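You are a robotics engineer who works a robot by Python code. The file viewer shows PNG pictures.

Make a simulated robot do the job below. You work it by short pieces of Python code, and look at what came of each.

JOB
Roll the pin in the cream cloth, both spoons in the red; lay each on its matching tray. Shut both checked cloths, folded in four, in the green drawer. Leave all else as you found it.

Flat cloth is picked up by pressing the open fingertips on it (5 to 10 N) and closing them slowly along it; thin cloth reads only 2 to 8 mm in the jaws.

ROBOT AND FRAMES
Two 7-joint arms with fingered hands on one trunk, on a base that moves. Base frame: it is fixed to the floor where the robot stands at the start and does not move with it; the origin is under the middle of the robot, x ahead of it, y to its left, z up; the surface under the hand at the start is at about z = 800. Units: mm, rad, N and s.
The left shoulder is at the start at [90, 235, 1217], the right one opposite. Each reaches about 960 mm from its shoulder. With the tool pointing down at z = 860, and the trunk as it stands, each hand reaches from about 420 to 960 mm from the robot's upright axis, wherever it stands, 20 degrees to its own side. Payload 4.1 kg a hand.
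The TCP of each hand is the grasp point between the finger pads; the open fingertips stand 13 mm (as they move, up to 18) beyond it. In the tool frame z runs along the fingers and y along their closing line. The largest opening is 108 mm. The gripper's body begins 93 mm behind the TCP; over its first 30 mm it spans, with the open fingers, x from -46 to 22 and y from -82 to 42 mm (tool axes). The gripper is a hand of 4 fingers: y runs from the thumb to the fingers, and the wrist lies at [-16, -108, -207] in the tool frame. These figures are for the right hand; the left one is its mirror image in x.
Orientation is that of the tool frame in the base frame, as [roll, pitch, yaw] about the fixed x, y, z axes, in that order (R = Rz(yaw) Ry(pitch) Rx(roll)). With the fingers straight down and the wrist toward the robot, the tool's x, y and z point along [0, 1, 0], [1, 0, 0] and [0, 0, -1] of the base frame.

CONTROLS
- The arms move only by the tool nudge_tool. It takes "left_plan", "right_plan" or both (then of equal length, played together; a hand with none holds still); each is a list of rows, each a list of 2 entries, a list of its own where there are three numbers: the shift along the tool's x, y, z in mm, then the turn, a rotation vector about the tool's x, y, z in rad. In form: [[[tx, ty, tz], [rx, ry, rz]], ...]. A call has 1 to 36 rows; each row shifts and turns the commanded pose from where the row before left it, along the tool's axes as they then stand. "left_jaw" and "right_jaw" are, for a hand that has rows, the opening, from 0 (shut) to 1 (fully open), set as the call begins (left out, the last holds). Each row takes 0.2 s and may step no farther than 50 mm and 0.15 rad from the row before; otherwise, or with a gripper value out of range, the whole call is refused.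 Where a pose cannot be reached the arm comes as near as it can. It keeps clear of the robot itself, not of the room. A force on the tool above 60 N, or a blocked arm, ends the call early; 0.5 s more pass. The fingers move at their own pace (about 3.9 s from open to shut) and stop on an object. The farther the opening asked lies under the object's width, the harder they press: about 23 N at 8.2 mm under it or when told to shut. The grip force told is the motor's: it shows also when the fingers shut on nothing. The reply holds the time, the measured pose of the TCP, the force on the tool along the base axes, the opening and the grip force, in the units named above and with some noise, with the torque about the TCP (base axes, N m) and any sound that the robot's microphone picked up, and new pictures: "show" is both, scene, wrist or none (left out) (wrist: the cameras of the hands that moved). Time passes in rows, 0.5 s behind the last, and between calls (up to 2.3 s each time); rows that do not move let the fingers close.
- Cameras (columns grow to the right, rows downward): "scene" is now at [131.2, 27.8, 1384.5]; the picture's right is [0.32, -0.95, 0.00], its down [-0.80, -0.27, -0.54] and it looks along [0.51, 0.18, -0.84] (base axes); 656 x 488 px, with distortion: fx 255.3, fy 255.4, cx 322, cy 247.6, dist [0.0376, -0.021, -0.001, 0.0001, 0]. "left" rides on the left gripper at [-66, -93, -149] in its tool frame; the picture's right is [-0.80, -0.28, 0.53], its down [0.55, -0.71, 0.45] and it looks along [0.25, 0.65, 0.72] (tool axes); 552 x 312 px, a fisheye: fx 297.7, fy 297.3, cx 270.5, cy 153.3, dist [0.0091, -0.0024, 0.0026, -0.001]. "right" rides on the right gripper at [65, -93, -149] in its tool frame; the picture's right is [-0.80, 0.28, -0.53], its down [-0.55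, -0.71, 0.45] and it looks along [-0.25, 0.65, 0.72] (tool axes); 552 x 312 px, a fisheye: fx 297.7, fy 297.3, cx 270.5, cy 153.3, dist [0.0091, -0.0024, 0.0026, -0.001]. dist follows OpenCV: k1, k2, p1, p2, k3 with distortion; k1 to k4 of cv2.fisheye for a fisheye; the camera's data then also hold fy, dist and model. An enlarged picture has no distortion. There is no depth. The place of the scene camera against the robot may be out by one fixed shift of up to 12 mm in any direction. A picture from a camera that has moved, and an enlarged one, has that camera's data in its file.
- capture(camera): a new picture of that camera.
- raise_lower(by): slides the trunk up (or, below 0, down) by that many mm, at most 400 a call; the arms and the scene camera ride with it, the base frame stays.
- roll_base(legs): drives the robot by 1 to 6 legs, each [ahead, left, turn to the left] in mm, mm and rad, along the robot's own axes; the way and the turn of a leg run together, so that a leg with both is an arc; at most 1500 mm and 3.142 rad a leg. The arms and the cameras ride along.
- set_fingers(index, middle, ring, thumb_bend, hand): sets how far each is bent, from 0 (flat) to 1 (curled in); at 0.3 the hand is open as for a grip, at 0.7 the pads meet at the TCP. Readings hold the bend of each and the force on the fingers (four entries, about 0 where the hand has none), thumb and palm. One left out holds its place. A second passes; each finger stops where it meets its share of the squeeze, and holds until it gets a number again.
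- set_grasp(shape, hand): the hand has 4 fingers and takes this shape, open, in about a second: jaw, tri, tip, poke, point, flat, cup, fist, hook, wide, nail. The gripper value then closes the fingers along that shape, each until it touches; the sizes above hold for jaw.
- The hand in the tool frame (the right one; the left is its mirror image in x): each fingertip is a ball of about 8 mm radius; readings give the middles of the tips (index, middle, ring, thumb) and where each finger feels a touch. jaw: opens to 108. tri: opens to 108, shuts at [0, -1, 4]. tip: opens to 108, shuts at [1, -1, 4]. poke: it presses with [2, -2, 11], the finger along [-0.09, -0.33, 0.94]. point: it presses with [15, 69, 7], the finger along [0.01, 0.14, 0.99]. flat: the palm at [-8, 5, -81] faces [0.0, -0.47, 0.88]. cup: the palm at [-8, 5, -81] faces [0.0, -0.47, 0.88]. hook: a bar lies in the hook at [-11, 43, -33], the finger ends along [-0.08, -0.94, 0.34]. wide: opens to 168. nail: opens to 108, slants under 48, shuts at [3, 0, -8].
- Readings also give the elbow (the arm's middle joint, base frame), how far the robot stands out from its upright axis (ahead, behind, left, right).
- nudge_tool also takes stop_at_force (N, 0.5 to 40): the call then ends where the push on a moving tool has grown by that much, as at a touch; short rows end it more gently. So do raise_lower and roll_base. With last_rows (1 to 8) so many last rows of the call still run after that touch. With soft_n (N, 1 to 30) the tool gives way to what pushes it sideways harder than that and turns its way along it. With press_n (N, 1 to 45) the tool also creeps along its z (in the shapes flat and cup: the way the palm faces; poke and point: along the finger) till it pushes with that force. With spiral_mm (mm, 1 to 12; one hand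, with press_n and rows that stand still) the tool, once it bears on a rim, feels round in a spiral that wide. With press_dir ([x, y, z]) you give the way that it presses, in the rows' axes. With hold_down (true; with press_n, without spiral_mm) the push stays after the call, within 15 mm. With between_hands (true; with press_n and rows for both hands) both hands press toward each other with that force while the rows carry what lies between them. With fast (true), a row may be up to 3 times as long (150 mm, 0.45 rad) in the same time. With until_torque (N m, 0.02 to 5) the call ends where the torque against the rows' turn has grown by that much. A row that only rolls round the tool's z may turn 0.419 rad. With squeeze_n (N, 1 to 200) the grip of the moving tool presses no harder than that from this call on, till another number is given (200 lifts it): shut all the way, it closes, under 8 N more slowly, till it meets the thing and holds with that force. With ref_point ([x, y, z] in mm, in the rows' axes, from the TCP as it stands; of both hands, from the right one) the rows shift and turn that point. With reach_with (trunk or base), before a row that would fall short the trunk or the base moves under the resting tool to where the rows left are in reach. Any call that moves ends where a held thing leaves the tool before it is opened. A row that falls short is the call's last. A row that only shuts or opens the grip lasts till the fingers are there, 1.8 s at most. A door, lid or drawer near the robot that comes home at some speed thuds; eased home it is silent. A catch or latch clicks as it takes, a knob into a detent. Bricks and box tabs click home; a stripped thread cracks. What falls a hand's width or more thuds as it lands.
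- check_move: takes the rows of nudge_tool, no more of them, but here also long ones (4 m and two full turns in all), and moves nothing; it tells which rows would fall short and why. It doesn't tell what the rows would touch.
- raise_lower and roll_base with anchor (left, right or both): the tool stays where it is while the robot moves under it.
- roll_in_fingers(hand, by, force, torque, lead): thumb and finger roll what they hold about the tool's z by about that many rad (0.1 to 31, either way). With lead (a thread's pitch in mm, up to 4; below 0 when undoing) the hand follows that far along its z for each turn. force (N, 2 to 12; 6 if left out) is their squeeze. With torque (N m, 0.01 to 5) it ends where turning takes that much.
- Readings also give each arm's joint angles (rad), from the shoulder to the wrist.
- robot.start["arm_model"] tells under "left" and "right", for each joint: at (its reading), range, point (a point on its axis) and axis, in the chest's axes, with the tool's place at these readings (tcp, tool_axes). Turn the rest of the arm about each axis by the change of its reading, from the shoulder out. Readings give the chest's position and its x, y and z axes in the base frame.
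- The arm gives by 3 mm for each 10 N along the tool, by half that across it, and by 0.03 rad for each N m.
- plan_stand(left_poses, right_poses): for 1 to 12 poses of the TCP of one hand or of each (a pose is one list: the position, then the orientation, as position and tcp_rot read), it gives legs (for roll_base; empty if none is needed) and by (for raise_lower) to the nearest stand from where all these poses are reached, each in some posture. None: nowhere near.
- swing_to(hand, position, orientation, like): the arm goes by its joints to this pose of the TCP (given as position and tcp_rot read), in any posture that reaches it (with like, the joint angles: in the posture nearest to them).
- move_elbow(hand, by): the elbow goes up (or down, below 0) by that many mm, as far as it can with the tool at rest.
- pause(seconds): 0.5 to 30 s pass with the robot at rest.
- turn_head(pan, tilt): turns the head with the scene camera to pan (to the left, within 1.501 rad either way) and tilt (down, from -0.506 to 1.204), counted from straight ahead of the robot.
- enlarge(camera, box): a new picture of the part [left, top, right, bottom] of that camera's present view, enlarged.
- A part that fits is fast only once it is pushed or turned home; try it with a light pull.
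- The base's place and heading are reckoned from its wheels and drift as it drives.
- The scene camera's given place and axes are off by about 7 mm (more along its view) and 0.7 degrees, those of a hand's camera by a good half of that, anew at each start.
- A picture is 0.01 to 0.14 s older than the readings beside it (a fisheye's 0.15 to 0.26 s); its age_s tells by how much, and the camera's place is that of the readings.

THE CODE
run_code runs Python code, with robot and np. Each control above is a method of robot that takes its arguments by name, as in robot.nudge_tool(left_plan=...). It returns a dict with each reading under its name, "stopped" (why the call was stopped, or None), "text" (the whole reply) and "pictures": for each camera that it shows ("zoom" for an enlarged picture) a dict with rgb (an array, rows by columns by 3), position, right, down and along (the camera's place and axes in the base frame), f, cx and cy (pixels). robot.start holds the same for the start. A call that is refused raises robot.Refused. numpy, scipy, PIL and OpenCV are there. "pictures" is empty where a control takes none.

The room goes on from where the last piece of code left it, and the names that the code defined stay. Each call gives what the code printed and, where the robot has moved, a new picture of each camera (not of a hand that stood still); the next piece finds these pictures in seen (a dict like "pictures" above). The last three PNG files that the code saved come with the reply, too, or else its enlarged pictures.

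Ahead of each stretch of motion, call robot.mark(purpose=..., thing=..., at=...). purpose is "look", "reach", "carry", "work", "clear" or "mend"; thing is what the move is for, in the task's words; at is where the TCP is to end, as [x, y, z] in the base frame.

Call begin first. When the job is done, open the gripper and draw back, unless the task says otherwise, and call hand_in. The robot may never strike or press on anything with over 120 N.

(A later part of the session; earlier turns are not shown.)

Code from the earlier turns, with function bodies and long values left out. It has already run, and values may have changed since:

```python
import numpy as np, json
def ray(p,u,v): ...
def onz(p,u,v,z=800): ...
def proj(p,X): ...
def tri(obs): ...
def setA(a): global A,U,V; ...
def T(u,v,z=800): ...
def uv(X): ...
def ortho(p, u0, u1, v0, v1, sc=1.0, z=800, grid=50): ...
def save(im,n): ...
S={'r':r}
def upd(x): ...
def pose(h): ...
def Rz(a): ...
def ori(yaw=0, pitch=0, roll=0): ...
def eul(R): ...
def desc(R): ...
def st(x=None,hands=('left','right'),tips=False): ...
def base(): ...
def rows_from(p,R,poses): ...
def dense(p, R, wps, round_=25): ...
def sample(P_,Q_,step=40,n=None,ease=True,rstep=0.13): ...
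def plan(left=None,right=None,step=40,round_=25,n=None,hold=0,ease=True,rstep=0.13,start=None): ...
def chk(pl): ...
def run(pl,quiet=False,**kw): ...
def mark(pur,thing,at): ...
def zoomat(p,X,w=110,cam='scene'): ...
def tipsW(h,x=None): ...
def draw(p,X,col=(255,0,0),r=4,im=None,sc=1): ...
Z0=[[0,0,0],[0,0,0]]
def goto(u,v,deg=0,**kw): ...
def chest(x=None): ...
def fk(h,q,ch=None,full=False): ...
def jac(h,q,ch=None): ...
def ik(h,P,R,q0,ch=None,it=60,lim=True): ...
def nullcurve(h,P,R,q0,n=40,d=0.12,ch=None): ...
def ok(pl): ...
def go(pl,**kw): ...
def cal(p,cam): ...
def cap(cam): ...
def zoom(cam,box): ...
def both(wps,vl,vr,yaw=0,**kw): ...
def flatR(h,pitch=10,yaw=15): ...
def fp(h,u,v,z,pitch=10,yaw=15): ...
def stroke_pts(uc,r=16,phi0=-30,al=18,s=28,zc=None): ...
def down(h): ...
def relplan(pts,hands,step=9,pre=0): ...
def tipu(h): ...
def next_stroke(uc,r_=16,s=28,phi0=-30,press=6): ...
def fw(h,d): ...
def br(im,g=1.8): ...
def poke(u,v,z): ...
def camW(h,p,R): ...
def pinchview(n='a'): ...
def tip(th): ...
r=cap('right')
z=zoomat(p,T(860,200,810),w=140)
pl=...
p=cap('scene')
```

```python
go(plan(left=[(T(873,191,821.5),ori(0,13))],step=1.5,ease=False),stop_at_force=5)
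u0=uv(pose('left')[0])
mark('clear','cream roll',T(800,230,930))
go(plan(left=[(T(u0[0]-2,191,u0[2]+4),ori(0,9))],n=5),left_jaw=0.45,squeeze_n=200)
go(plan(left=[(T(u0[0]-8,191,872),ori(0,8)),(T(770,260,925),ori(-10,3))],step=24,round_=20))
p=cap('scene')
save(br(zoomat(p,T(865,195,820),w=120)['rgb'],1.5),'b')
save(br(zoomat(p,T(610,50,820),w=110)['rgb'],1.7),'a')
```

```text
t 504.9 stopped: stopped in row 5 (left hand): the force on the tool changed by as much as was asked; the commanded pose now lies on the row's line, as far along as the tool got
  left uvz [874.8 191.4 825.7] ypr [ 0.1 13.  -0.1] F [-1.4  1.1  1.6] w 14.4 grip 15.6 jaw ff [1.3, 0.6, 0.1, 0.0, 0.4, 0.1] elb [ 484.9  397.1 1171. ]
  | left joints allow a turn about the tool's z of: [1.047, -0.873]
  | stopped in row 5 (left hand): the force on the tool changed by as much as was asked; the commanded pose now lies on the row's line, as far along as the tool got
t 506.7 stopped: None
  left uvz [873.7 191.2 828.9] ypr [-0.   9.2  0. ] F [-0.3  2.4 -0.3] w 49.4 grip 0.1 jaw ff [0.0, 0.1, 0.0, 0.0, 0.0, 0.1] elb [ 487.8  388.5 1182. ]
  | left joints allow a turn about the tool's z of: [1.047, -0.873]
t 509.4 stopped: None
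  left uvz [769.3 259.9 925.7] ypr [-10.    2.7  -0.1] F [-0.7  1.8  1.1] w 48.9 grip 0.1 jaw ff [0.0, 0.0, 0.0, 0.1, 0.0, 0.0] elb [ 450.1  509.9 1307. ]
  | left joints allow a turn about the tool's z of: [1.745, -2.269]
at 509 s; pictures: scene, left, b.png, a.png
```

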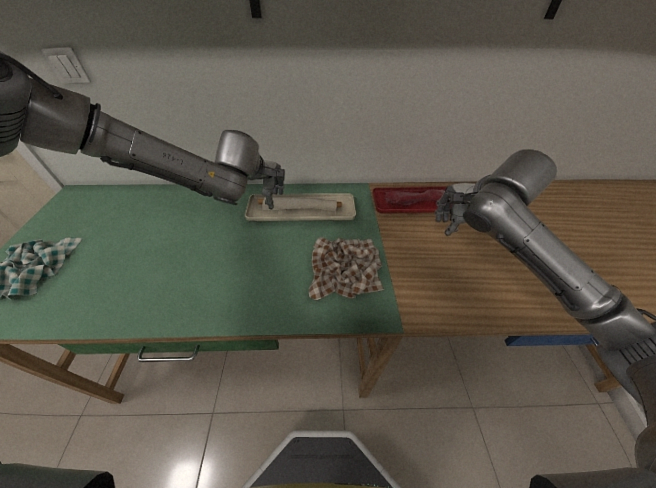

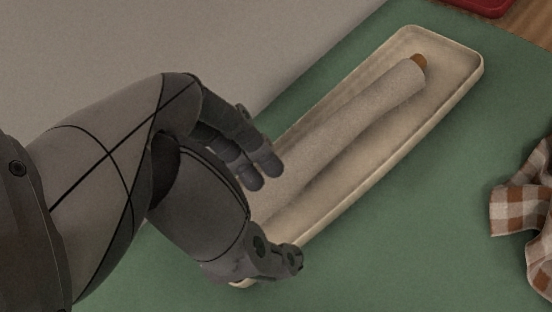

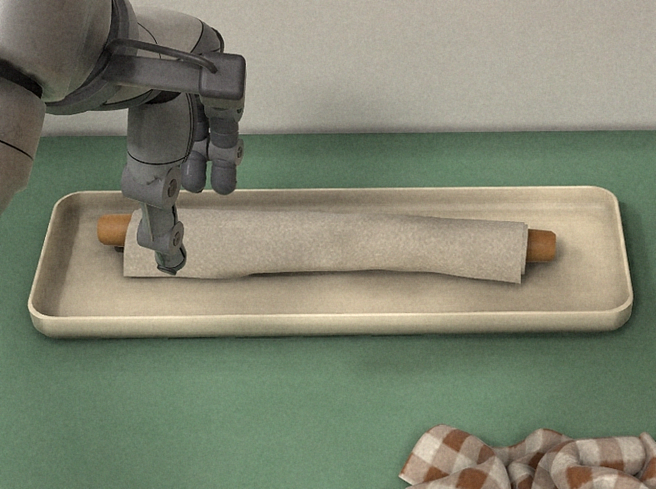

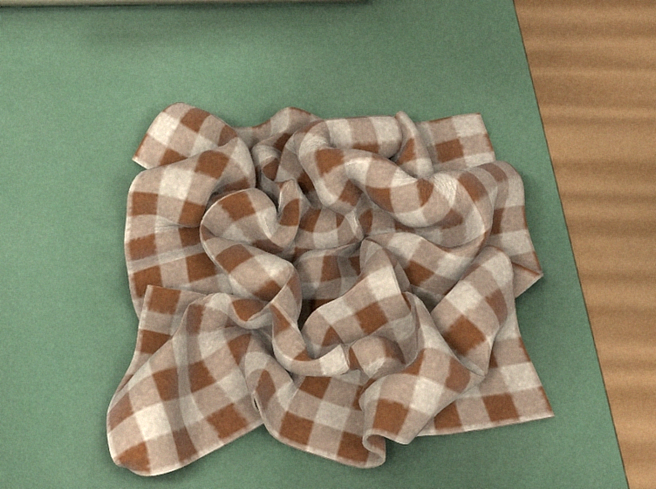

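```python
z=zoomat(p,T(600,45,815),w=95)
save(br(ortho(z,470,740,-90,190,sc=3.6,z=802,grid=20),1.7),'a')
save(br(zoomat(p,T(540,110,810),w=45)['rgb'],1.8),'b')
save(br(zoom('right',[0,30,200,280])['rgb'],2.0),'c')
```

```text
at 509 s; pictures: a.png, b.png, c.png
```

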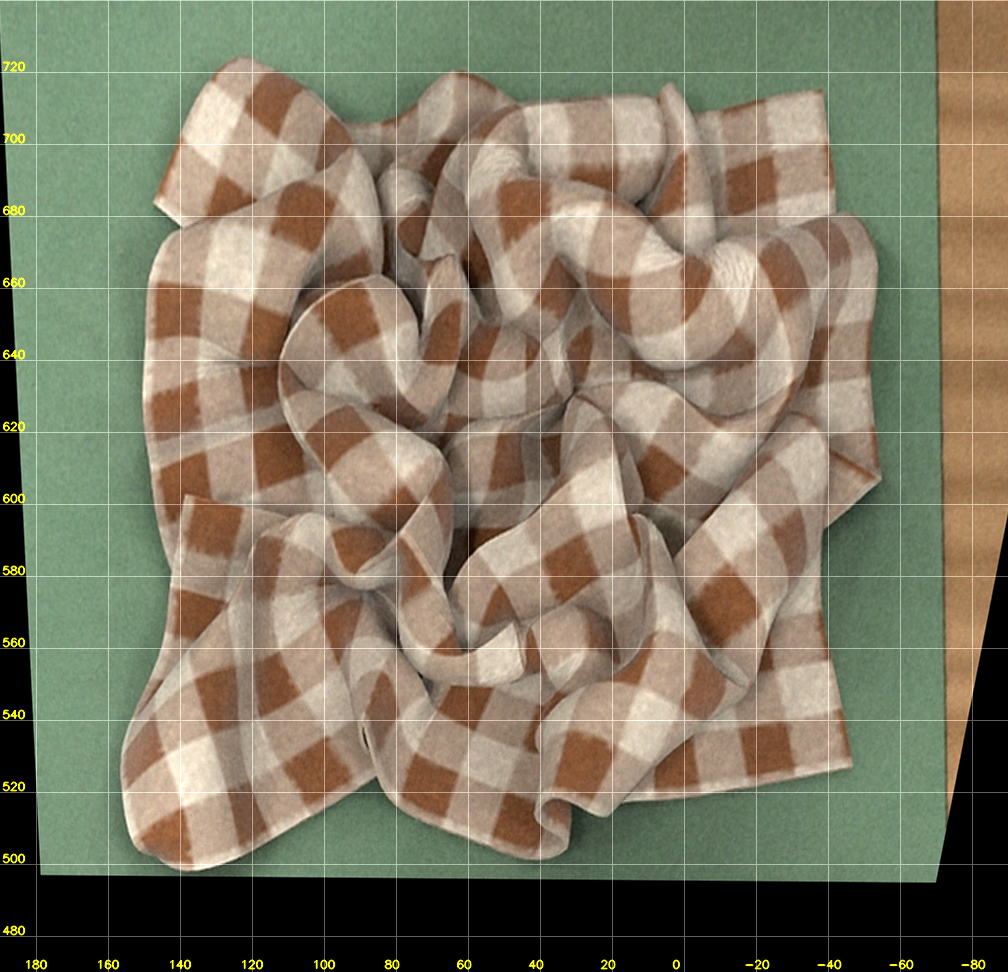

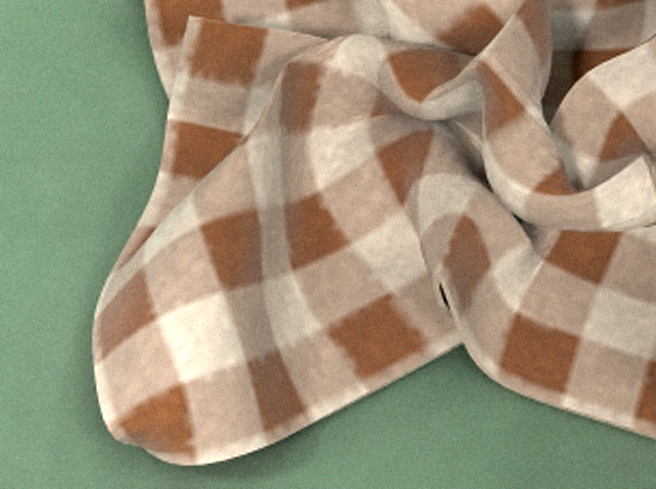

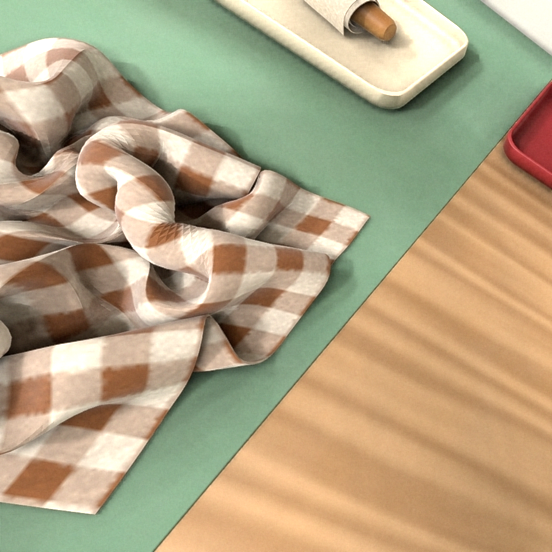

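```python
mark('reach','near corners of the brown checked cloth',T(530,55,868))
pl=plan(left=[(T(620,200,920),ori(-25,3)),(T(520,138,868),ori(-35,3))],right=[(T(590,-100,920),ori(10,8)),(T(548,-33,868),ori(20,14))],step=35)
go(pl,left_jaw=0.36,right_jaw=0.36)
st(tips=True)
l=cap('left'); r=cap('right')
zl=zoomat(l,T(525,130,810),w=200,cam='left'); zr=zoomat(r,T(545,-25,805),w=200,cam='right')
save(np.hstack([br(zl['rgb'],2.0),br(zr['rgb'],2.0)]),'a')
save(np.vstack([br(ortho(l,480,620,-80,180,sc=3.6,z=802,grid=20),2.0),br(ortho(r,480,620,-80,180,sc=3.6,z=802,grid=20),2.0)]),'b')
```

```text
t 512.5 stopped: None
  left uvz [520.3 138.4 866.2] ypr [-34.9   3.2   0.3] F [-0.2  0.8 -0.1] w 39.9 grip 0.0 jaw ff [0.1, 0.0, 0.1, 0.0, 0.0, 0.0] elb [ 459.1  509.7 1241. ]
  right uvz [548.8 -32.3 867.8] ypr [20.  13.9  0. ] F [-0.9  0.9 -0.2] w 38.0 grip 0.1 jaw ff [0.1, 0.0, 0.0, 0.0, 0.0, 0.0] elb [ 197.1 -331.8  911. ]
  | left joints allow a turn about the tool's z of: [4.712, -1.571]
  | right joints allow a turn about the tool's z of: [1.396, -5.236]
t 512.5 stopped: None
  left uvz [520.3 138.4 866.2] ypr [-34.9   3.2   0.3] F [-0.2  0.8 -0.1] w 39.9 grip 0.0 jaw ff [0.1, 0.0, 0.1, 0.0, 0.0, 0.0] elb [ 459.1  509.7 1241. ]
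    tips [[-7.5, 26.9, 4.2], [10.0, 27.2, 4.0], [28.0, 27.6, -0.6], [2.1, -27.9, 3.1]] q [1.524, 0.78, -2.075, 2.255, 0.187, -0.937, 1.869] bend [0.56, 0.56, 0.56, 0.55]
  right uvz [548.8 -32.3 867.8] ypr [20.  13.9  0. ] F [-0.9  0.9 -0.2] w 38.0 grip 0.1 jaw ff [0.1, 0.0, 0.0, 0.0, 0.0, 0.0] elb [ 197.1 -331.8  911. ]
    tips [[10.0, 26.9, 3.6], [-9.8, 26.9, 4.1], [-27.5, 28.1, 0.2], [-1.9, -26.8, 3.2]] q [0.246, 0.667, -0.689, 2.328, 0.148, -1.264, 0.71] bend [0.56, 0.56, 0.55, 0.56]
  | left joints allow a turn about the tool's z of: [4.712, -1.571]
  | right joints allow a turn about the tool's z of: [1.396, -5.236]
at 513 s; pictures: scene, right, left, a.png, b.png
```

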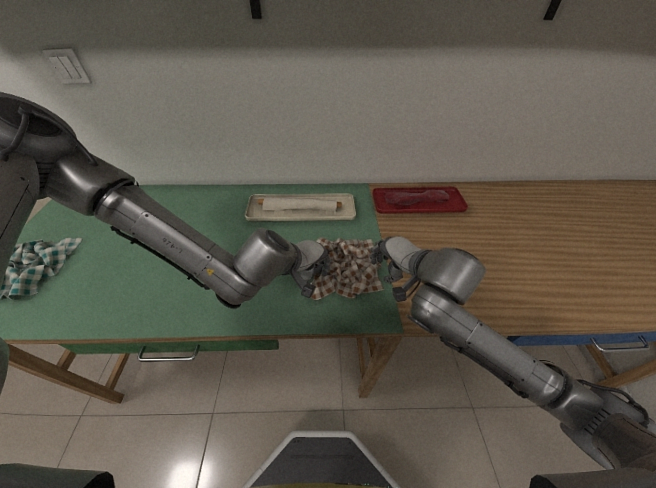

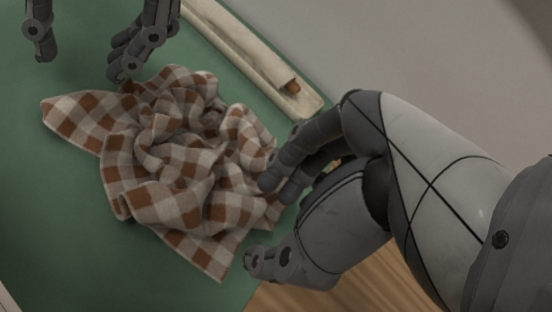

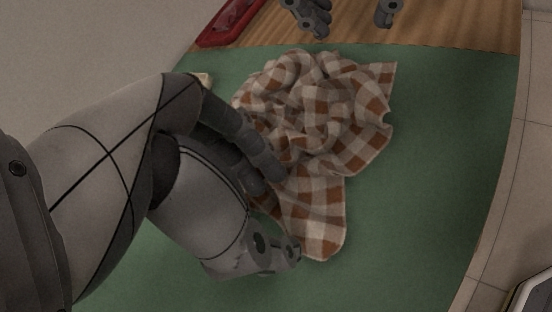

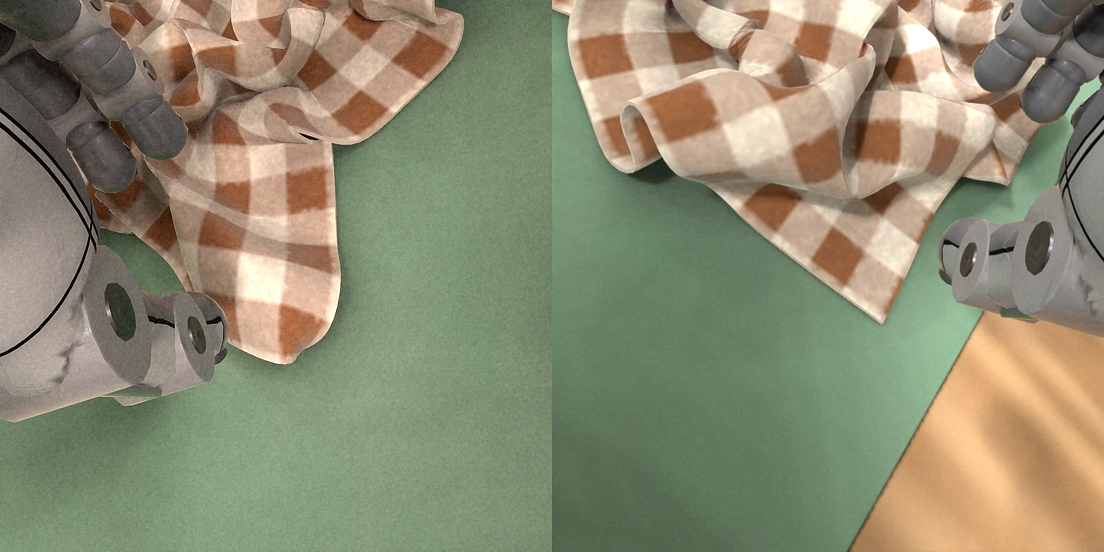

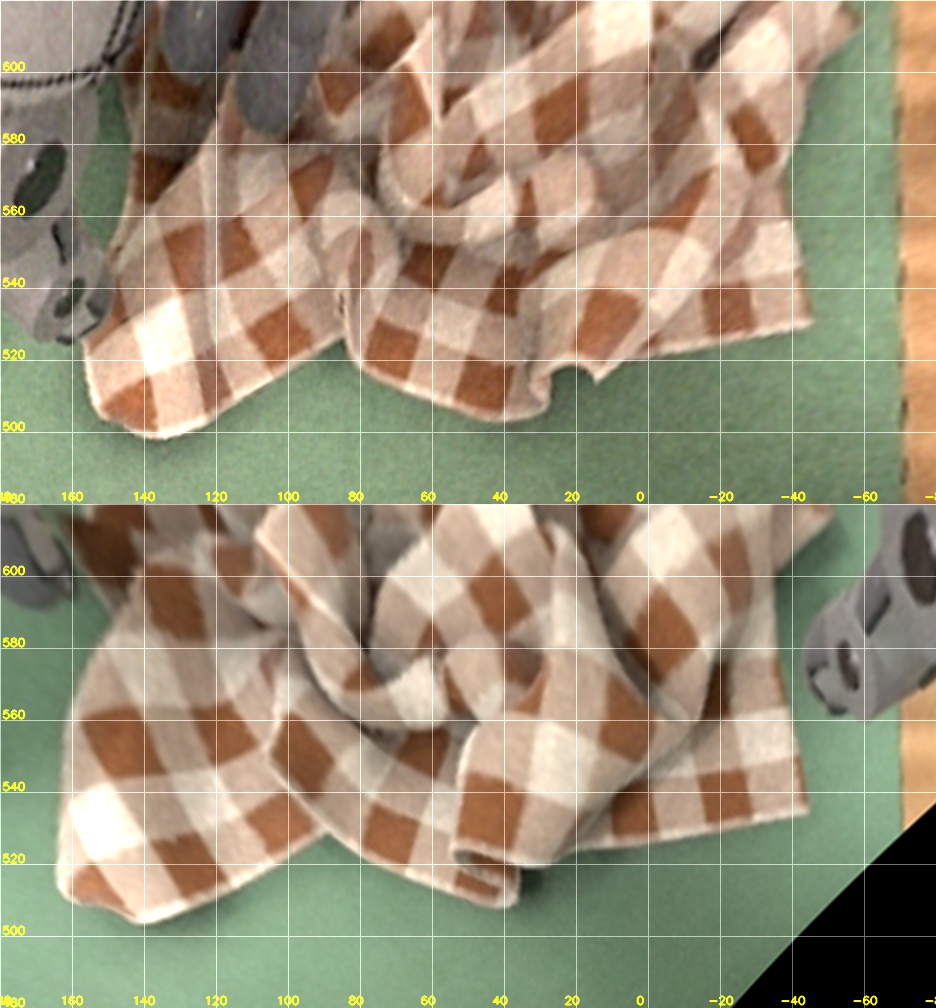

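```python
def thumb_at(h,u,v,z,R,half=24.3):
    t=np.array([1.5 if h=='left' else -1.5,-half,3.2]); return (T(u,v,z)-R@t,R)
mark('reach','near corners of the brown checked cloth',T(530,48,815))
Rr=ori(85,22)
pl=plan(left=[(T(517,139,846),ori(-80,1)),(T(517,139,815),ori(-80,1))],right=[thumb_at('right',537,-40,840,Rr),thumb_at('right',537,-40,809.5,Rr)],step=14,round_=10)
go(pl,left_jaw=0.29,right_jaw=0.3)
run({'right_plan':[Z0]*2},press_n=5)
mark('work','near right corner of the brown checked cloth',T(533,-42,813))
P,R=pose('right'); th=uv(P+R@np.array([-1.5,-24.3,3.2])); print('thumb',th)
pl=plan(right=[thumb_at('right',th[0]-3,th[1]-24,th[2]-1.0,ori(85,14)),thumb_at('right',th[0]-3,th[1]-25,th[2]-1.0,ori(85,6))],step=5,round_=3,rstep=0.07)
go(pl)
st(tips=True)
l=cap('left'); r=cap('right')
save(np.hstack([br(zoom('left',[190,100,402,312])['rgb'],2.0),br(zoom('right',[140,100,352,312])['rgb'],2.0)]),'a')
p=cap('scene'); z=zoomat(p,T(560,45,815),w=110); save(br(z['rgb'],1.7),'b')
```

```text
t 515.4 stopped: None
  left uvz [516.9 139.3 815.3] ypr [-80.1   0.9  -0.1] F [-0.8  1.1  1.1] w 30.7 grip 0.0 jaw ff [0.0, 0.0, 0.0, 0.0, 0.0, 0.0] elb [ 460.8  506.  1241. ]
  right uvz [537.5 -19.2 822.3] ypr [85.  22.3 -0.1] F [-0.5  0.9  2.9] w 33.0 grip 0.1 jaw ff [0.0, 0.0, 0.1, 0.1, 0.1, 0.0] elb [ 281.9 -414.9 1063. ]
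  | left joints allow a turn about the tool's z of: [3.84, -2.443]
  | right joints allow a turn about the tool's z of: [0.175, -2.967]
t 516.2 stopped: None
  right uvz [537.6 -19.5 822.4] ypr [85.  22.1 -0.1] F [-1.2  0.3  6.1] w 31.5 grip 0.1 jaw ff [0.0, 0.0, 0.0, 0.0, 0.0, 0.0] elb [ 282.8 -414.5 1064. ]
  | right joints allow a turn about the tool's z of: [0.175, -2.967]
thumb [537.2 -40.8 810.3]
t 518.1 stopped: None
  right uvz [534.9 -39.  816.3] ypr [85.1  6.1 -0.1] F [-0.6  6.2  6.9] w 32.9 grip 0.0 jaw ff [0.0, 0.0, 0.0, 0.0, 0.0, 0.0] elb [ 306.1 -412.5 1095. ]
  | right joints allow a turn about the tool's z of: [2.269, -3.142]
t 518.1 stopped: None
  left uvz [516.6 139.4 815.5] ypr [-80.1   1.   -0.1] F [-1.3  0.8  0.7] w 30.7 grip 0.1 jaw ff [0.0, 0.0, 0.0, 0.0, 0.0, 0.1] elb [ 460.8  506.  1241. ]
    tips [[-7.8, 22.6, 3.9], [9.7, 22.3, 4.9], [27.2, 23.7, -0.4], [1.4, -23.6, 2.6]] q [1.538, 0.766, -2.189, 1.953, 0.087, -0.131, 1.332] bend [0.59, 0.58, 0.58, 0.59]
  right uvz [534.9 -39.  816.3] ypr [85.1  6.1 -0.1] F [-0.6  6.2  6.9] w 32.9 grip 0.0 jaw ff [0.0, 0.0, 0.0, 0.0, 0.0, 0.0] elb [ 306.1 -412.5 1095. ]
    tips [[9.2, 23.8, 4.2], [-9.8, 22.9, 4.0], [-26.5, 25.2, 0.2], [-1.3, -23.8, 3.2]] q [0.768, 1.082, -1.082, 2.053, 1.56, -0.757, -0.593] bend [0.58, 0.58, 0.58, 0.58]
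  | right joints allow a turn about the tool's z of: [2.269, -3.142]
at 518 s; pictures: scene, right, left, a.png, b.png
```

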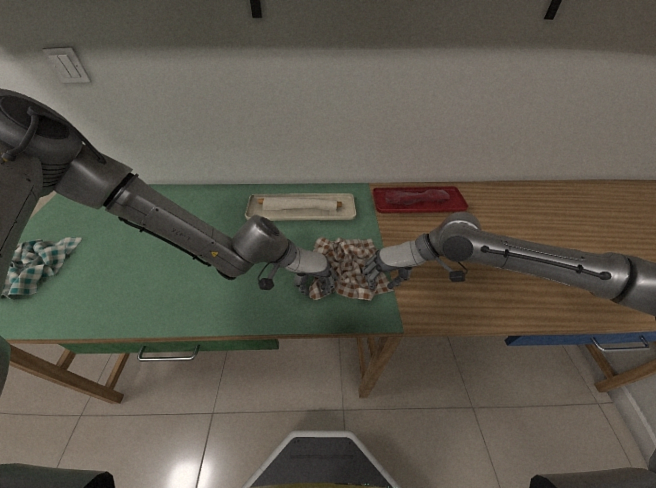

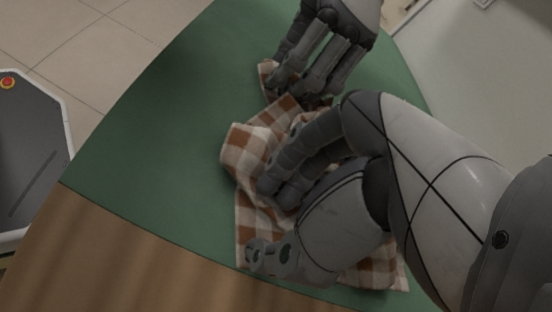

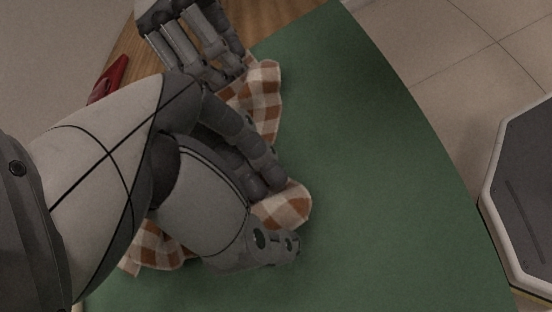

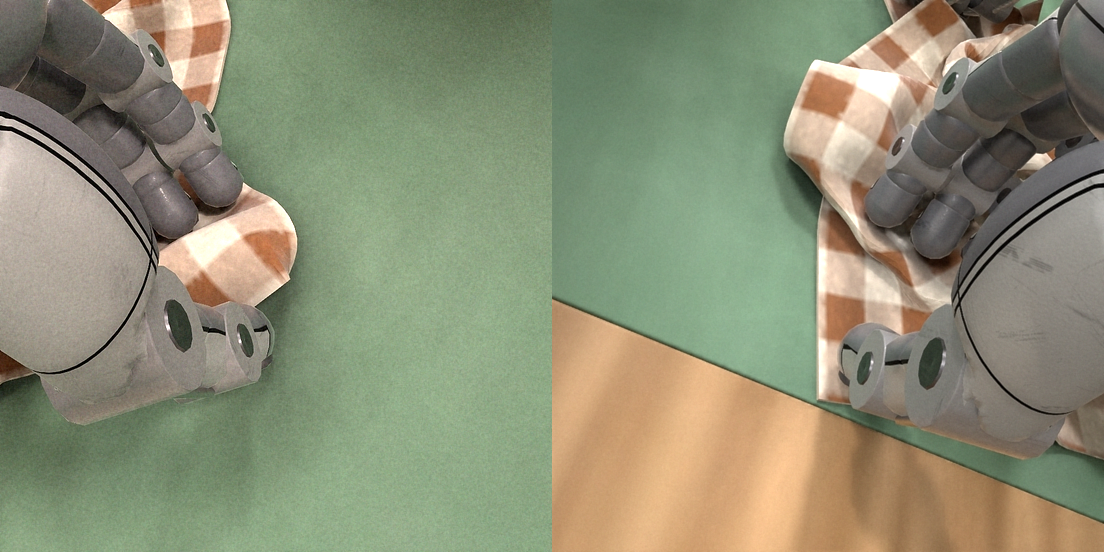

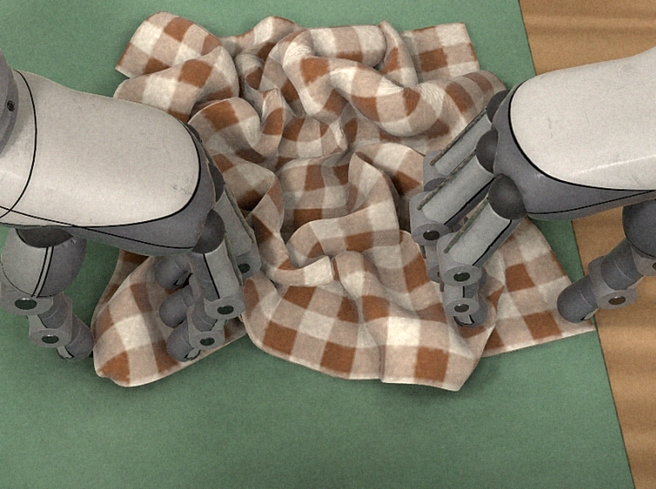

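```python
mark('work','near left corner of the brown checked cloth',T(515,215,840))
go(plan(left=[(T(517,139,813),ori(-80,0.5))],n=2),quiet=True)
run({'left_plan':[Z0]*9},press_n=5,left_jaw=0,squeeze_n=12)
P,R=pose('right'); th=uv(P+R@np.array([-1.5,-24.3,3.2])); print('thumb',th)
pl=plan(left=[(T(515,145,832),ori(-84,1)),(T(515,175,842),ori(-88,1))],right=[thumb_at('right',th[0],th[1],th[2]-1.2,ori(85,27))],step=10,round_=8,rstep=0.08)
go(pl)
go(plan(left=[(T(518,220,845),ori(-90,1))],step=14))
st()
p=cap('scene'); z=zoomat(p,T(580,75,815),w=135); save(br(z['rgb'],1.7),'b')
save(np.hstack([br(zoom('left',[190,100,402,312])['rgb'],2.0),br(zoom('right',[140,100,352,312])['rgb'],2.0)]),'a')
```

```text
t 523.3 stopped: None
  left uvz [516.9 137.7 813. ] ypr [-80.2   0.6   0. ] F [-2.5 -0.7  6.2] w 1.8 grip 11.6 jaw ff [0.0, 0.0, 0.1, 0.0, 0.0, 0.0] elb [ 462.5  502.4 1240. ]
  | left joints allow a turn about the tool's z of: [3.665, -2.443]
thumb [534.  -65.4 809.3]
t 525.3 stopped: None
  left uvz [515.  175.7 840.3] ypr [-88.    0.7   0. ] F [-1.9 -1.8  0. ] w 1.6 grip 11.8 jaw ff [0.0, 0.1, 0.1, 0.0, 0.1, 0.0] elb [ 449.2  523.8 1278. ]
  right uvz [533.9 -45.  822.6] ypr [85.  26.8  0.1] F [-1.1  0.5  7.1] w 33.1 grip 0.0 jaw ff [0.0, 0.1, 0.0, 0.1, 0.1, 0.0] elb [ 259.7 -424.1 1056. ]
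  | left joints allow a turn about the tool's z of: [4.014, -2.618]
  | right joints allow a turn about the tool's z of: [0.349, -2.793]
t 527.6 stopped: None
  left uvz [517.9 220.1 844.5] ypr [-89.9   1.3   0.1] F [-1.1 -1.   2.1] w 1.3 grip 12.4 jaw ff [0.0, 0.0, 0.0, 0.1, 0.0, 0.0] elb [ 430.9  556.1 1284. ]
  | left joints allow a turn about the tool's z of: [5.061, -2.618]
t 527.6 stopped: None
  left uvz [517.9 220.1 844.5] ypr [-89.9   1.3   0.1] F [-1.1 -1.   2.1] w 1.3 grip 12.4 jaw ff [0.0, 0.0, 0.0, 0.1, 0.0, 0.0] elb [ 430.9  556.1 1284. ]
  right uvz [533.7 -43.9 824.1] ypr [84.9 26.8  0.1] F [-1.8  2.4 10.3] w 32.1 grip 0.0 jaw ff [0.1, 0.0, 0.1, 0.0, 0.5, 0.0] elb [ 260.6 -423.7 1057. ]
  | left joints allow a turn about the tool's z of: [5.061, -2.618]
at 528 s; pictures: scene, right, left, b.png, a.png
```

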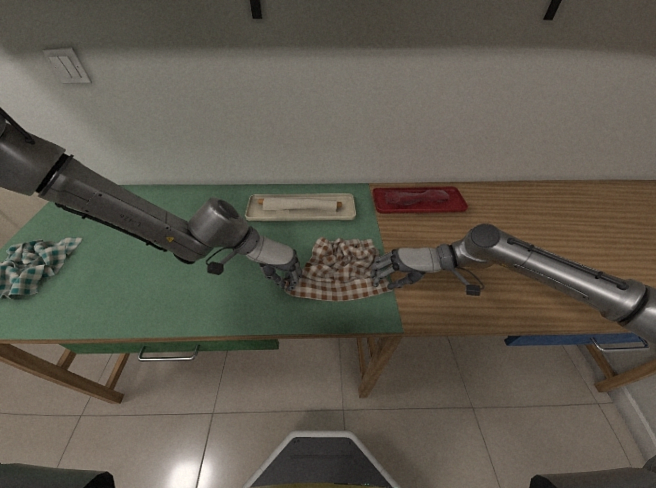

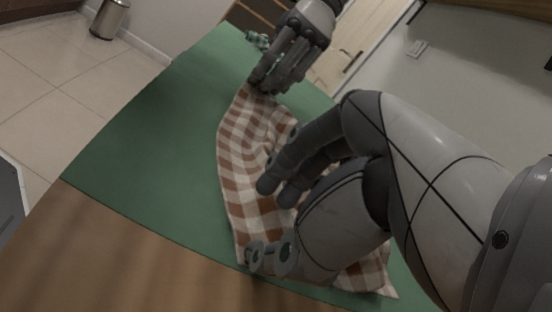

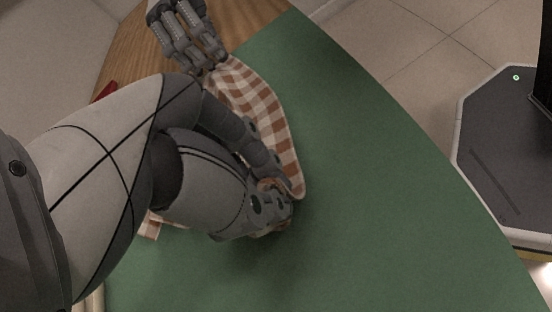

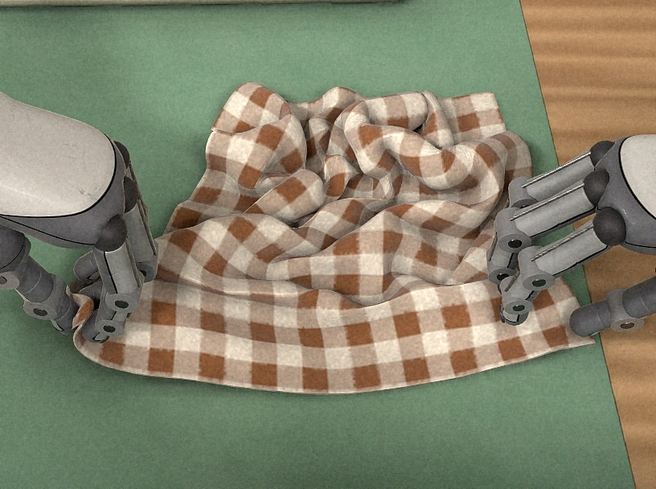

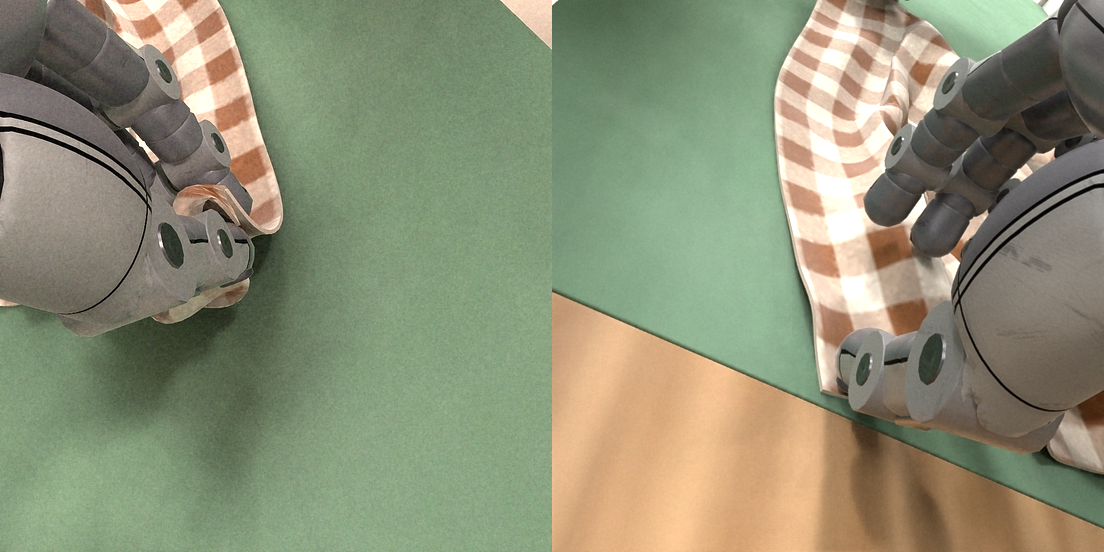

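```python
mark('work','near right corner of the brown checked cloth',T(533,-28,835))
P,R=pose('right'); th=uv(P+R@np.array([-1.5,-24.3,3.2])); print('thumb',th)
pl=plan(left=[(T(522,207,834),ori(-90,1))],right=[thumb_at('right',th[0],th[1]-1,809.0,ori(90,1.2),half=27)],step=6,rstep=0.08)
go(pl,right_jaw=0.35,squeeze_n=12)
run({'right_plan':[Z0]*2},press_n=8)
run({'right_plan':[[[0,2.0,0],[0,0,0]]]*6+[Z0]*4},press_n=8,right_jaw=0,squeeze_n=12)
ur=uv(pose('right')[0])
go(plan(right=[(T(ur[0]-2,ur[1]-10,836),ori(90,2))],step=10,hold=1))
st()
p=cap('scene'); z=zoomat(p,T(580,75,815),w=135); save(br(z['rgb'],1.7),'b')
save(br(zoom('right',[140,100,352,312])['rgb'],2.0),'a')
```

```text
thumb [533.4 -64.2 810.3]
t 529.6 stopped: None
  left uvz [522.5 206.1 833.7] ypr [-90.    0.7   0. ] F [-1.2  0.4  1.4] w 1.0 grip 12.3 jaw ff [0.0, 0.0, 0.0, 0.0, 0.0, 0.0] elb [ 440.8  541.9 1276. ]
  right uvz [533.3 -40.6 812.7] ypr [89.7  1.4 -0.2] F [-0.2 -1.4  9.6] w 32.8 grip 3.1 jaw ff [0.1, 0.1, 0.0, 0.0, 0.6, 0.0] elb [ 323.8 -403.1 1104. ]
  | left joints allow a turn about the tool's z of: [5.061, -2.618]
  | right joints allow a turn about the tool's z of: [2.269, -3.142]
t 530.8 stopped: None
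  right uvz [533.1 -39.4 813.8] ypr [89.7  1.3 -0.2] F [-1.4 -0.6  9.5] w 27.3 grip 0.6 jaw ff [0.0, 0.1, 0.0, 0.1, 0.5, 0.0] elb [ 324.7 -402.7 1105. ]
  | right joints allow a turn about the tool's z of: [2.269, -3.142]
t 533.3 stopped: None
  right uvz [532.8 -28.6 811.2] ypr [89.8  1.5  0. ] F [-1.2 -4.6  8.5] w 12.3 grip 12.5 jaw ff [0.0, 0.1, 0.0, 0.0, 0.0, 0.1] elb [ 329.8 -397.  1100. ]
  | right joints allow a turn about the tool's z of: [2.094, -3.142]
t 534.8 stopped: None
  right uvz [530.3 -36.8 833.4] ypr [90.4  2.1  0.1] F [-1.   1.2 -0.9] w 6.8 grip 12.4 jaw ff [0.1, 0.1, 0.1, 0.0, 0.0, 0.0] elb [ 324.2 -406.3 1114. ]
  | right joints allow a turn about the tool's z of: [2.094, -3.142]
t 534.8 stopped: None
  left uvz [522.8 206.4 833.5] ypr [-90.    0.7   0. ] F [-1.6 -0.8  0.2] w 1.0 grip 11.8 jaw ff [0.1, 0.1, 0.1, 0.0, 0.0, 0.1] elb [ 440.4  542.9 1276. ]
  right uvz [530.3 -36.8 833.4] ypr [90.4  2.1  0.1] F [-1.   1.2 -0.9] w 6.8 grip 12.4 jaw ff [0.1, 0.1, 0.1, 0.0, 0.0, 0.0] elb [ 324.2 -406.3 1114. ]
  | right joints allow a turn about the tool's z of: [2.094, -3.142]
at 535 s; pictures: scene, right, left, b.png, a.png
```

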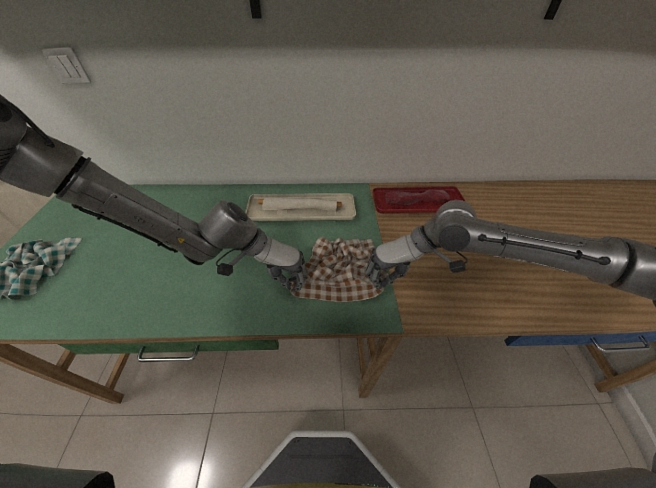

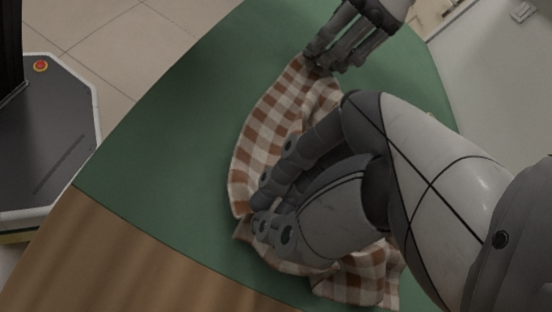

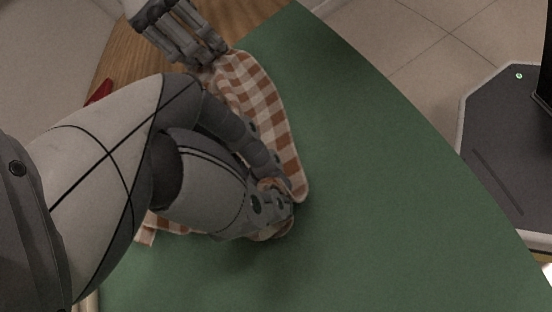

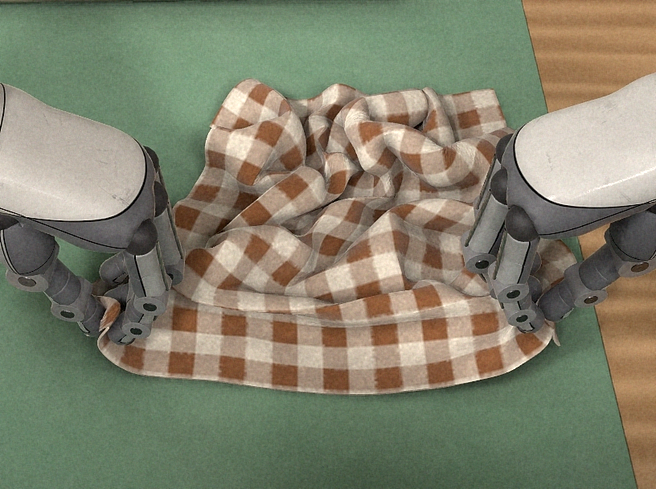

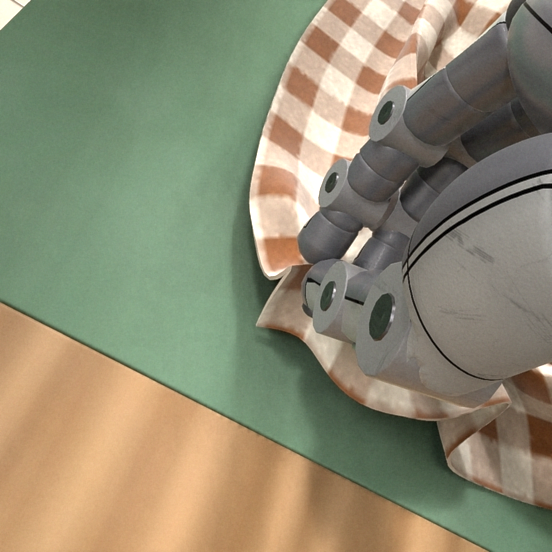

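```python
st(tips=True)
save(br(zoomat(p,T(533,-37,830),w=36)['rgb'],1.9),'a')
save(br(zoomat(p,T(523,206,830),w=36)['rgb'],1.9),'b')
save(br(zoom('left',[170,30,250,110])['rgb'],2.0),'c')
```

```text
t 534.8 stopped: None
  left uvz [522.8 206.4 833.5] ypr [-90.    0.7   0. ] F [-1.6 -0.8  0.2] w 1.0 grip 11.8 jaw ff [0.1, 0.1, 0.1, 0.0, 0.0, 0.1] elb [ 440.4  542.9 1276. ]
    tips [[-8.2, 14.7, 3.6], [10.2, 10.3, 5.1], [27.0, 8.2, 0.0], [-2.3, 0.3, 2.2]] q [1.602, 0.894, -2.283, 1.925, 0.038, 0.129, 1.19] bend [0.66, 0.68, 0.7, 0.7]
  right uvz [530.3 -36.8 833.4] ypr [90.4  2.1  0.1] F [-1.   1.2 -0.9] w 6.8 grip 12.4 jaw ff [0.1, 0.1, 0.1, 0.0, 0.0, 0.0] elb [ 324.2 -406.3 1114. ]
    tips [[9.3, 8.8, 3.9], [-10.8, 7.4, 2.6], [-27.3, 4.7, -0.3], [2.1, -3.9, 1.6]] q [0.853, 1.08, -1.119, 2.072, 1.59, -0.846, -0.606] bend [0.7, 0.7, 0.71, 0.68]
  | right joints allow a turn about the tool's z of: [2.094, -3.142]
at 535 s; pictures: a.png, b.png, c.png
```

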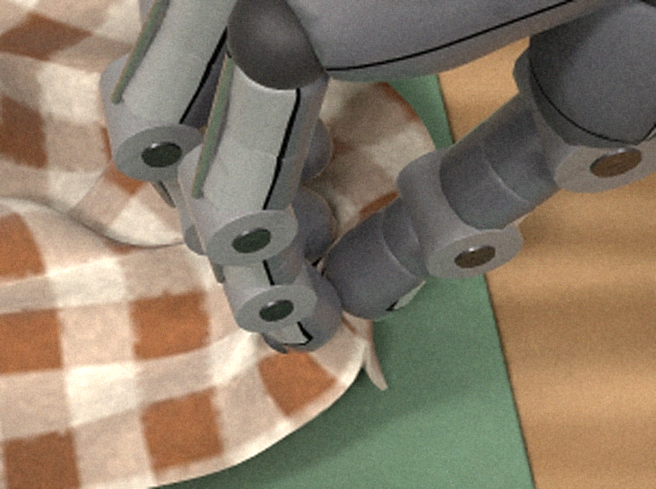

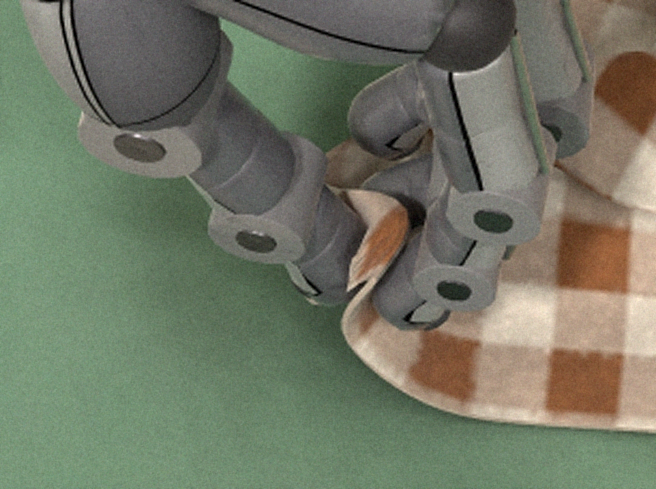

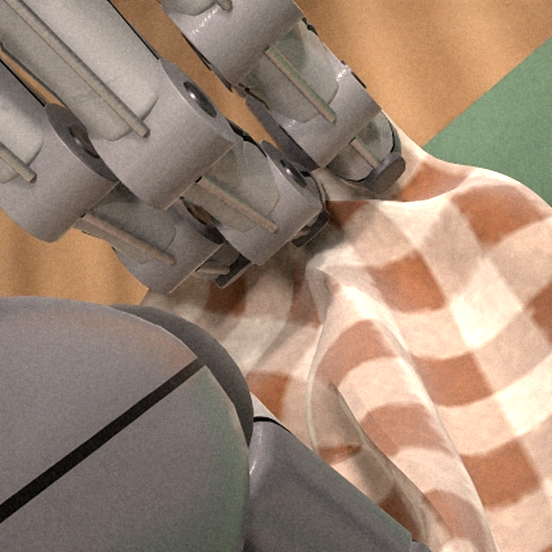

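```python
print('table edge',uv(onz(p,328,334.5,800)))
mark('carry','brown checked cloth',T(520,126,1160))
W=[(545,900,95,4),(560,1030,115,10),(520,1160,126,15)]
pl=plan(left=[(T(u,vc+127,z_),ori(-90,pt)) for u,z_,vc,pt in W],right=[(T(u,vc-127,z_),ori(90,pt)) for u,z_,vc,pt in W],step=24,round_=40,hold=2)
print(len(pl['left_plan']))
go(pl)
st(tips=True)
p=cap('scene'); z=zoomat(p,T(520,126,1000),w=300); save(br(z['rgb'],1.7),'b')
```

```text
table edge [405.9 107.3 800. ]
18
t 539.1 stopped: None
  left uvz [ 520.1  253.9 1160.1] ypr [-90.   14.8  -0.2] F [0.1 0.4 0. ] w 1.0 grip 12.2 jaw ff [0.0, 0.0, 0.0, 0.0, 0.0, 0.0] elb [ 294.5  636.2 1418. ]
  right uvz [ 518.7   -0.2 1160.5] ypr [90.  14.9 -0.1] F [-2.   1.6 -1.1] w 4.4 grip 11.8 jaw ff [0.0, 0.0, 0.1, 0.1, 0.0, 0.0] elb [ 326.5 -420.7 1250. ]
  | left joints allow a turn about the tool's z of: [5.411, -0.698]
  | right joints allow a turn about the tool's z of: [1.047, -2.967]
t 539.1 stopped: None
  left uvz [ 520.1  253.9 1160.1] ypr [-90.   14.8  -0.2] F [0.1 0.4 0. ] w 1.0 grip 12.2 jaw ff [0.0, 0.0, 0.0, 0.0, 0.0, 0.0] elb [ 294.5  636.2 1418. ]
    tips [[-8.2, 14.7, 3.6], [10.2, 10.3, 5.1], [27.0, 8.2, 0.0], [-2.3, 0.3, 2.2]] q [2.098, 1.37, -2.204, 1.986, -0.119, 0.721, 1.621] bend [0.66, 0.68, 0.7, 0.7]
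  right uvz [ 518.7   -0.2 1160.5] ypr [90.  14.9 -0.1] F [-2.   1.6 -1.1] w 4.4 grip 11.8 jaw ff [0.0, 0.0, 0.1, 0.1, 0.0, 0.0] elb [ 326.5 -420.7 1250. ]
    tips [[9.3, 8.8, 3.9], [-10.5, 7.4, 2.9], [-27.3, 4.7, -0.3], [2.1, -3.9, 1.6]] q [1.197, 1.264, -0.7, 2.162, 2.18, -1.026, -0.426] bend [0.7, 0.71, 0.71, 0.72]
  | left joints allow a turn about the tool's z of: [5.411, -0.698]
  | right joints allow a turn about the tool's z of: [1.047, -2.967]
at 541 s; pictures: scene, right, left, b.png
```

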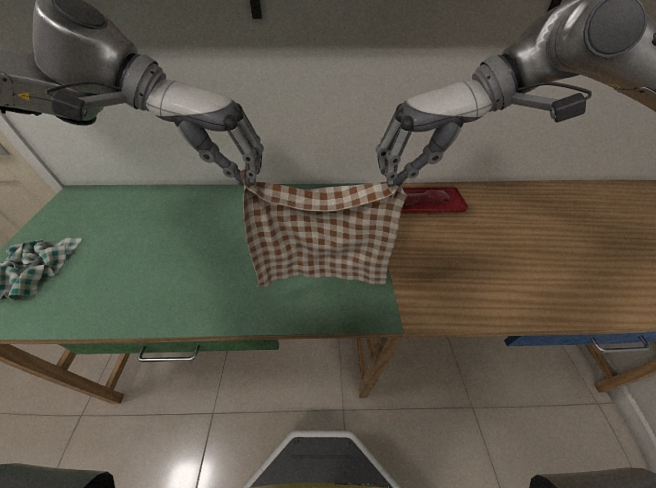

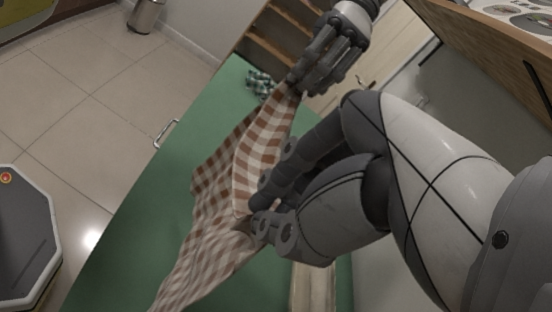

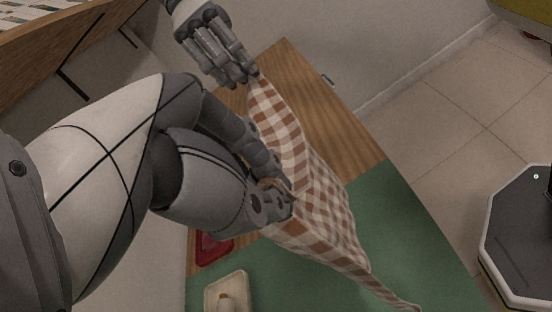

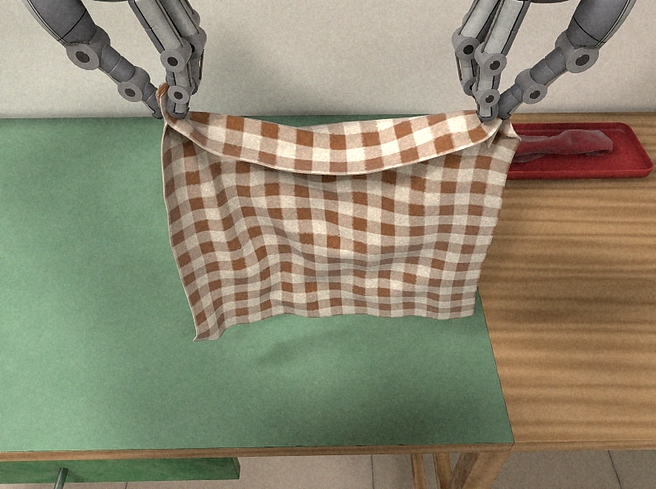

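```python
zr=zoom('right',[130,60,330,260]); zl=zoom('left',[230,60,482,312])
save(np.hstack([br(zl['rgb'],2.0),br(zr['rgb'],2.0)]),'a')
z=zoomat(p,T(520,126,990),w=190); save(br(z['rgb'],1.7),'b')
```

```text
at 542 s; pictures: a.png, b.png
```

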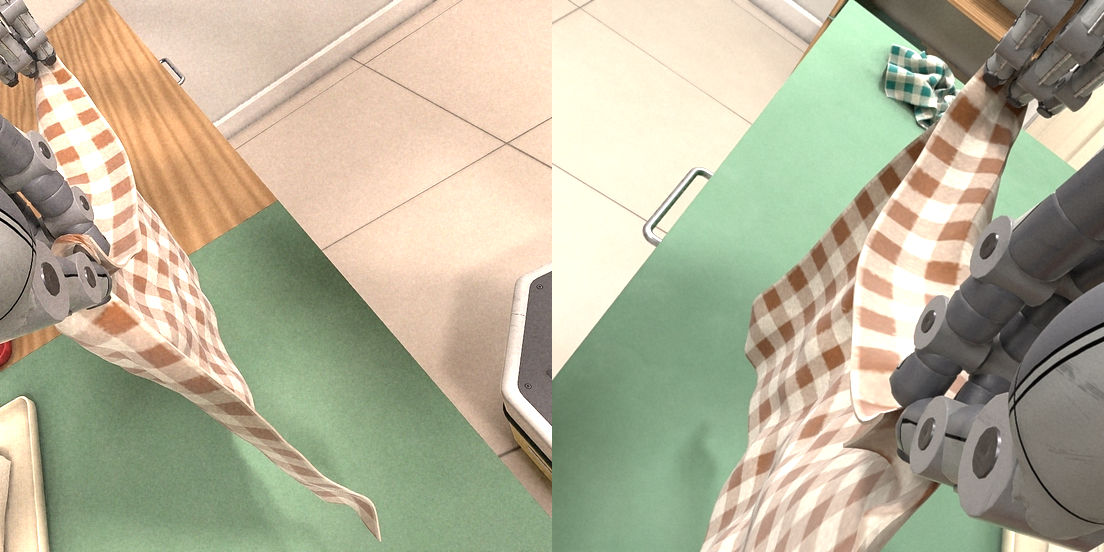

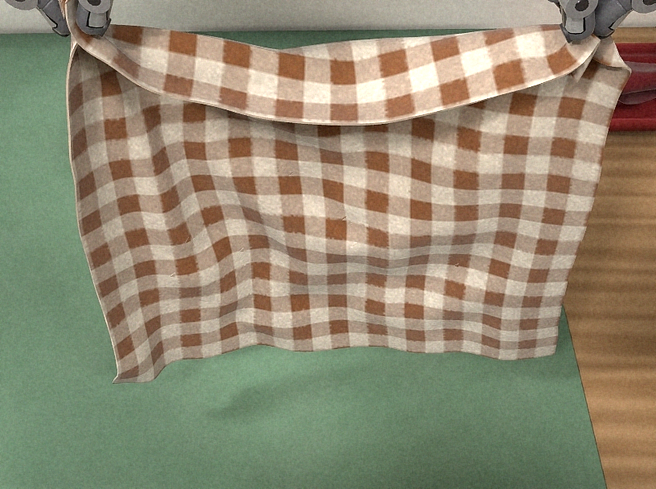

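```python
X,e=tri([(zl,379,541),(z,112,383)]); print('bottom-left',uv(X),e)
def onu(p,x,y,u):
    o,d=ray(p,x,y); t=(u-o@U)/(d@U); return o+t*d
for px in [(555,355),(340,348),(200,359)]:
    print(px,[uv(onu(z,*px,u)) for u in (520,535,550)])
X,e=tri([(zr,698-552,237),(p,141,358)]); print('handle',uv(X),e)
X,e=tri([(zr,1250-552-552,170),(p,196,357)]); print(uv(X),e)
```

```text
bottom-left [501.7 282.4 863.8] [0.2, 0.2]
(555, 355) [array([520. , -35.8, 868.5]), array([535. , -42.5, 846.3]), array([550. , -49.2, 824.2])]
(340, 348) [array([520. , 119.8, 879.2]), array([535. , 119.6, 857.5]), array([550. , 119.4, 835.8])]
(200, 359) [array([520. , 221.1, 866.5]), array([535. , 225.1, 844.3]), array([550. , 229.2, 822. ])]
handle [421.3 664.4 583.7] [9.3, 9.3]
[371.5 404.1 847.2] [31.3, 31.3]
at 542 s; pictures: none, as the robot has not moved
```

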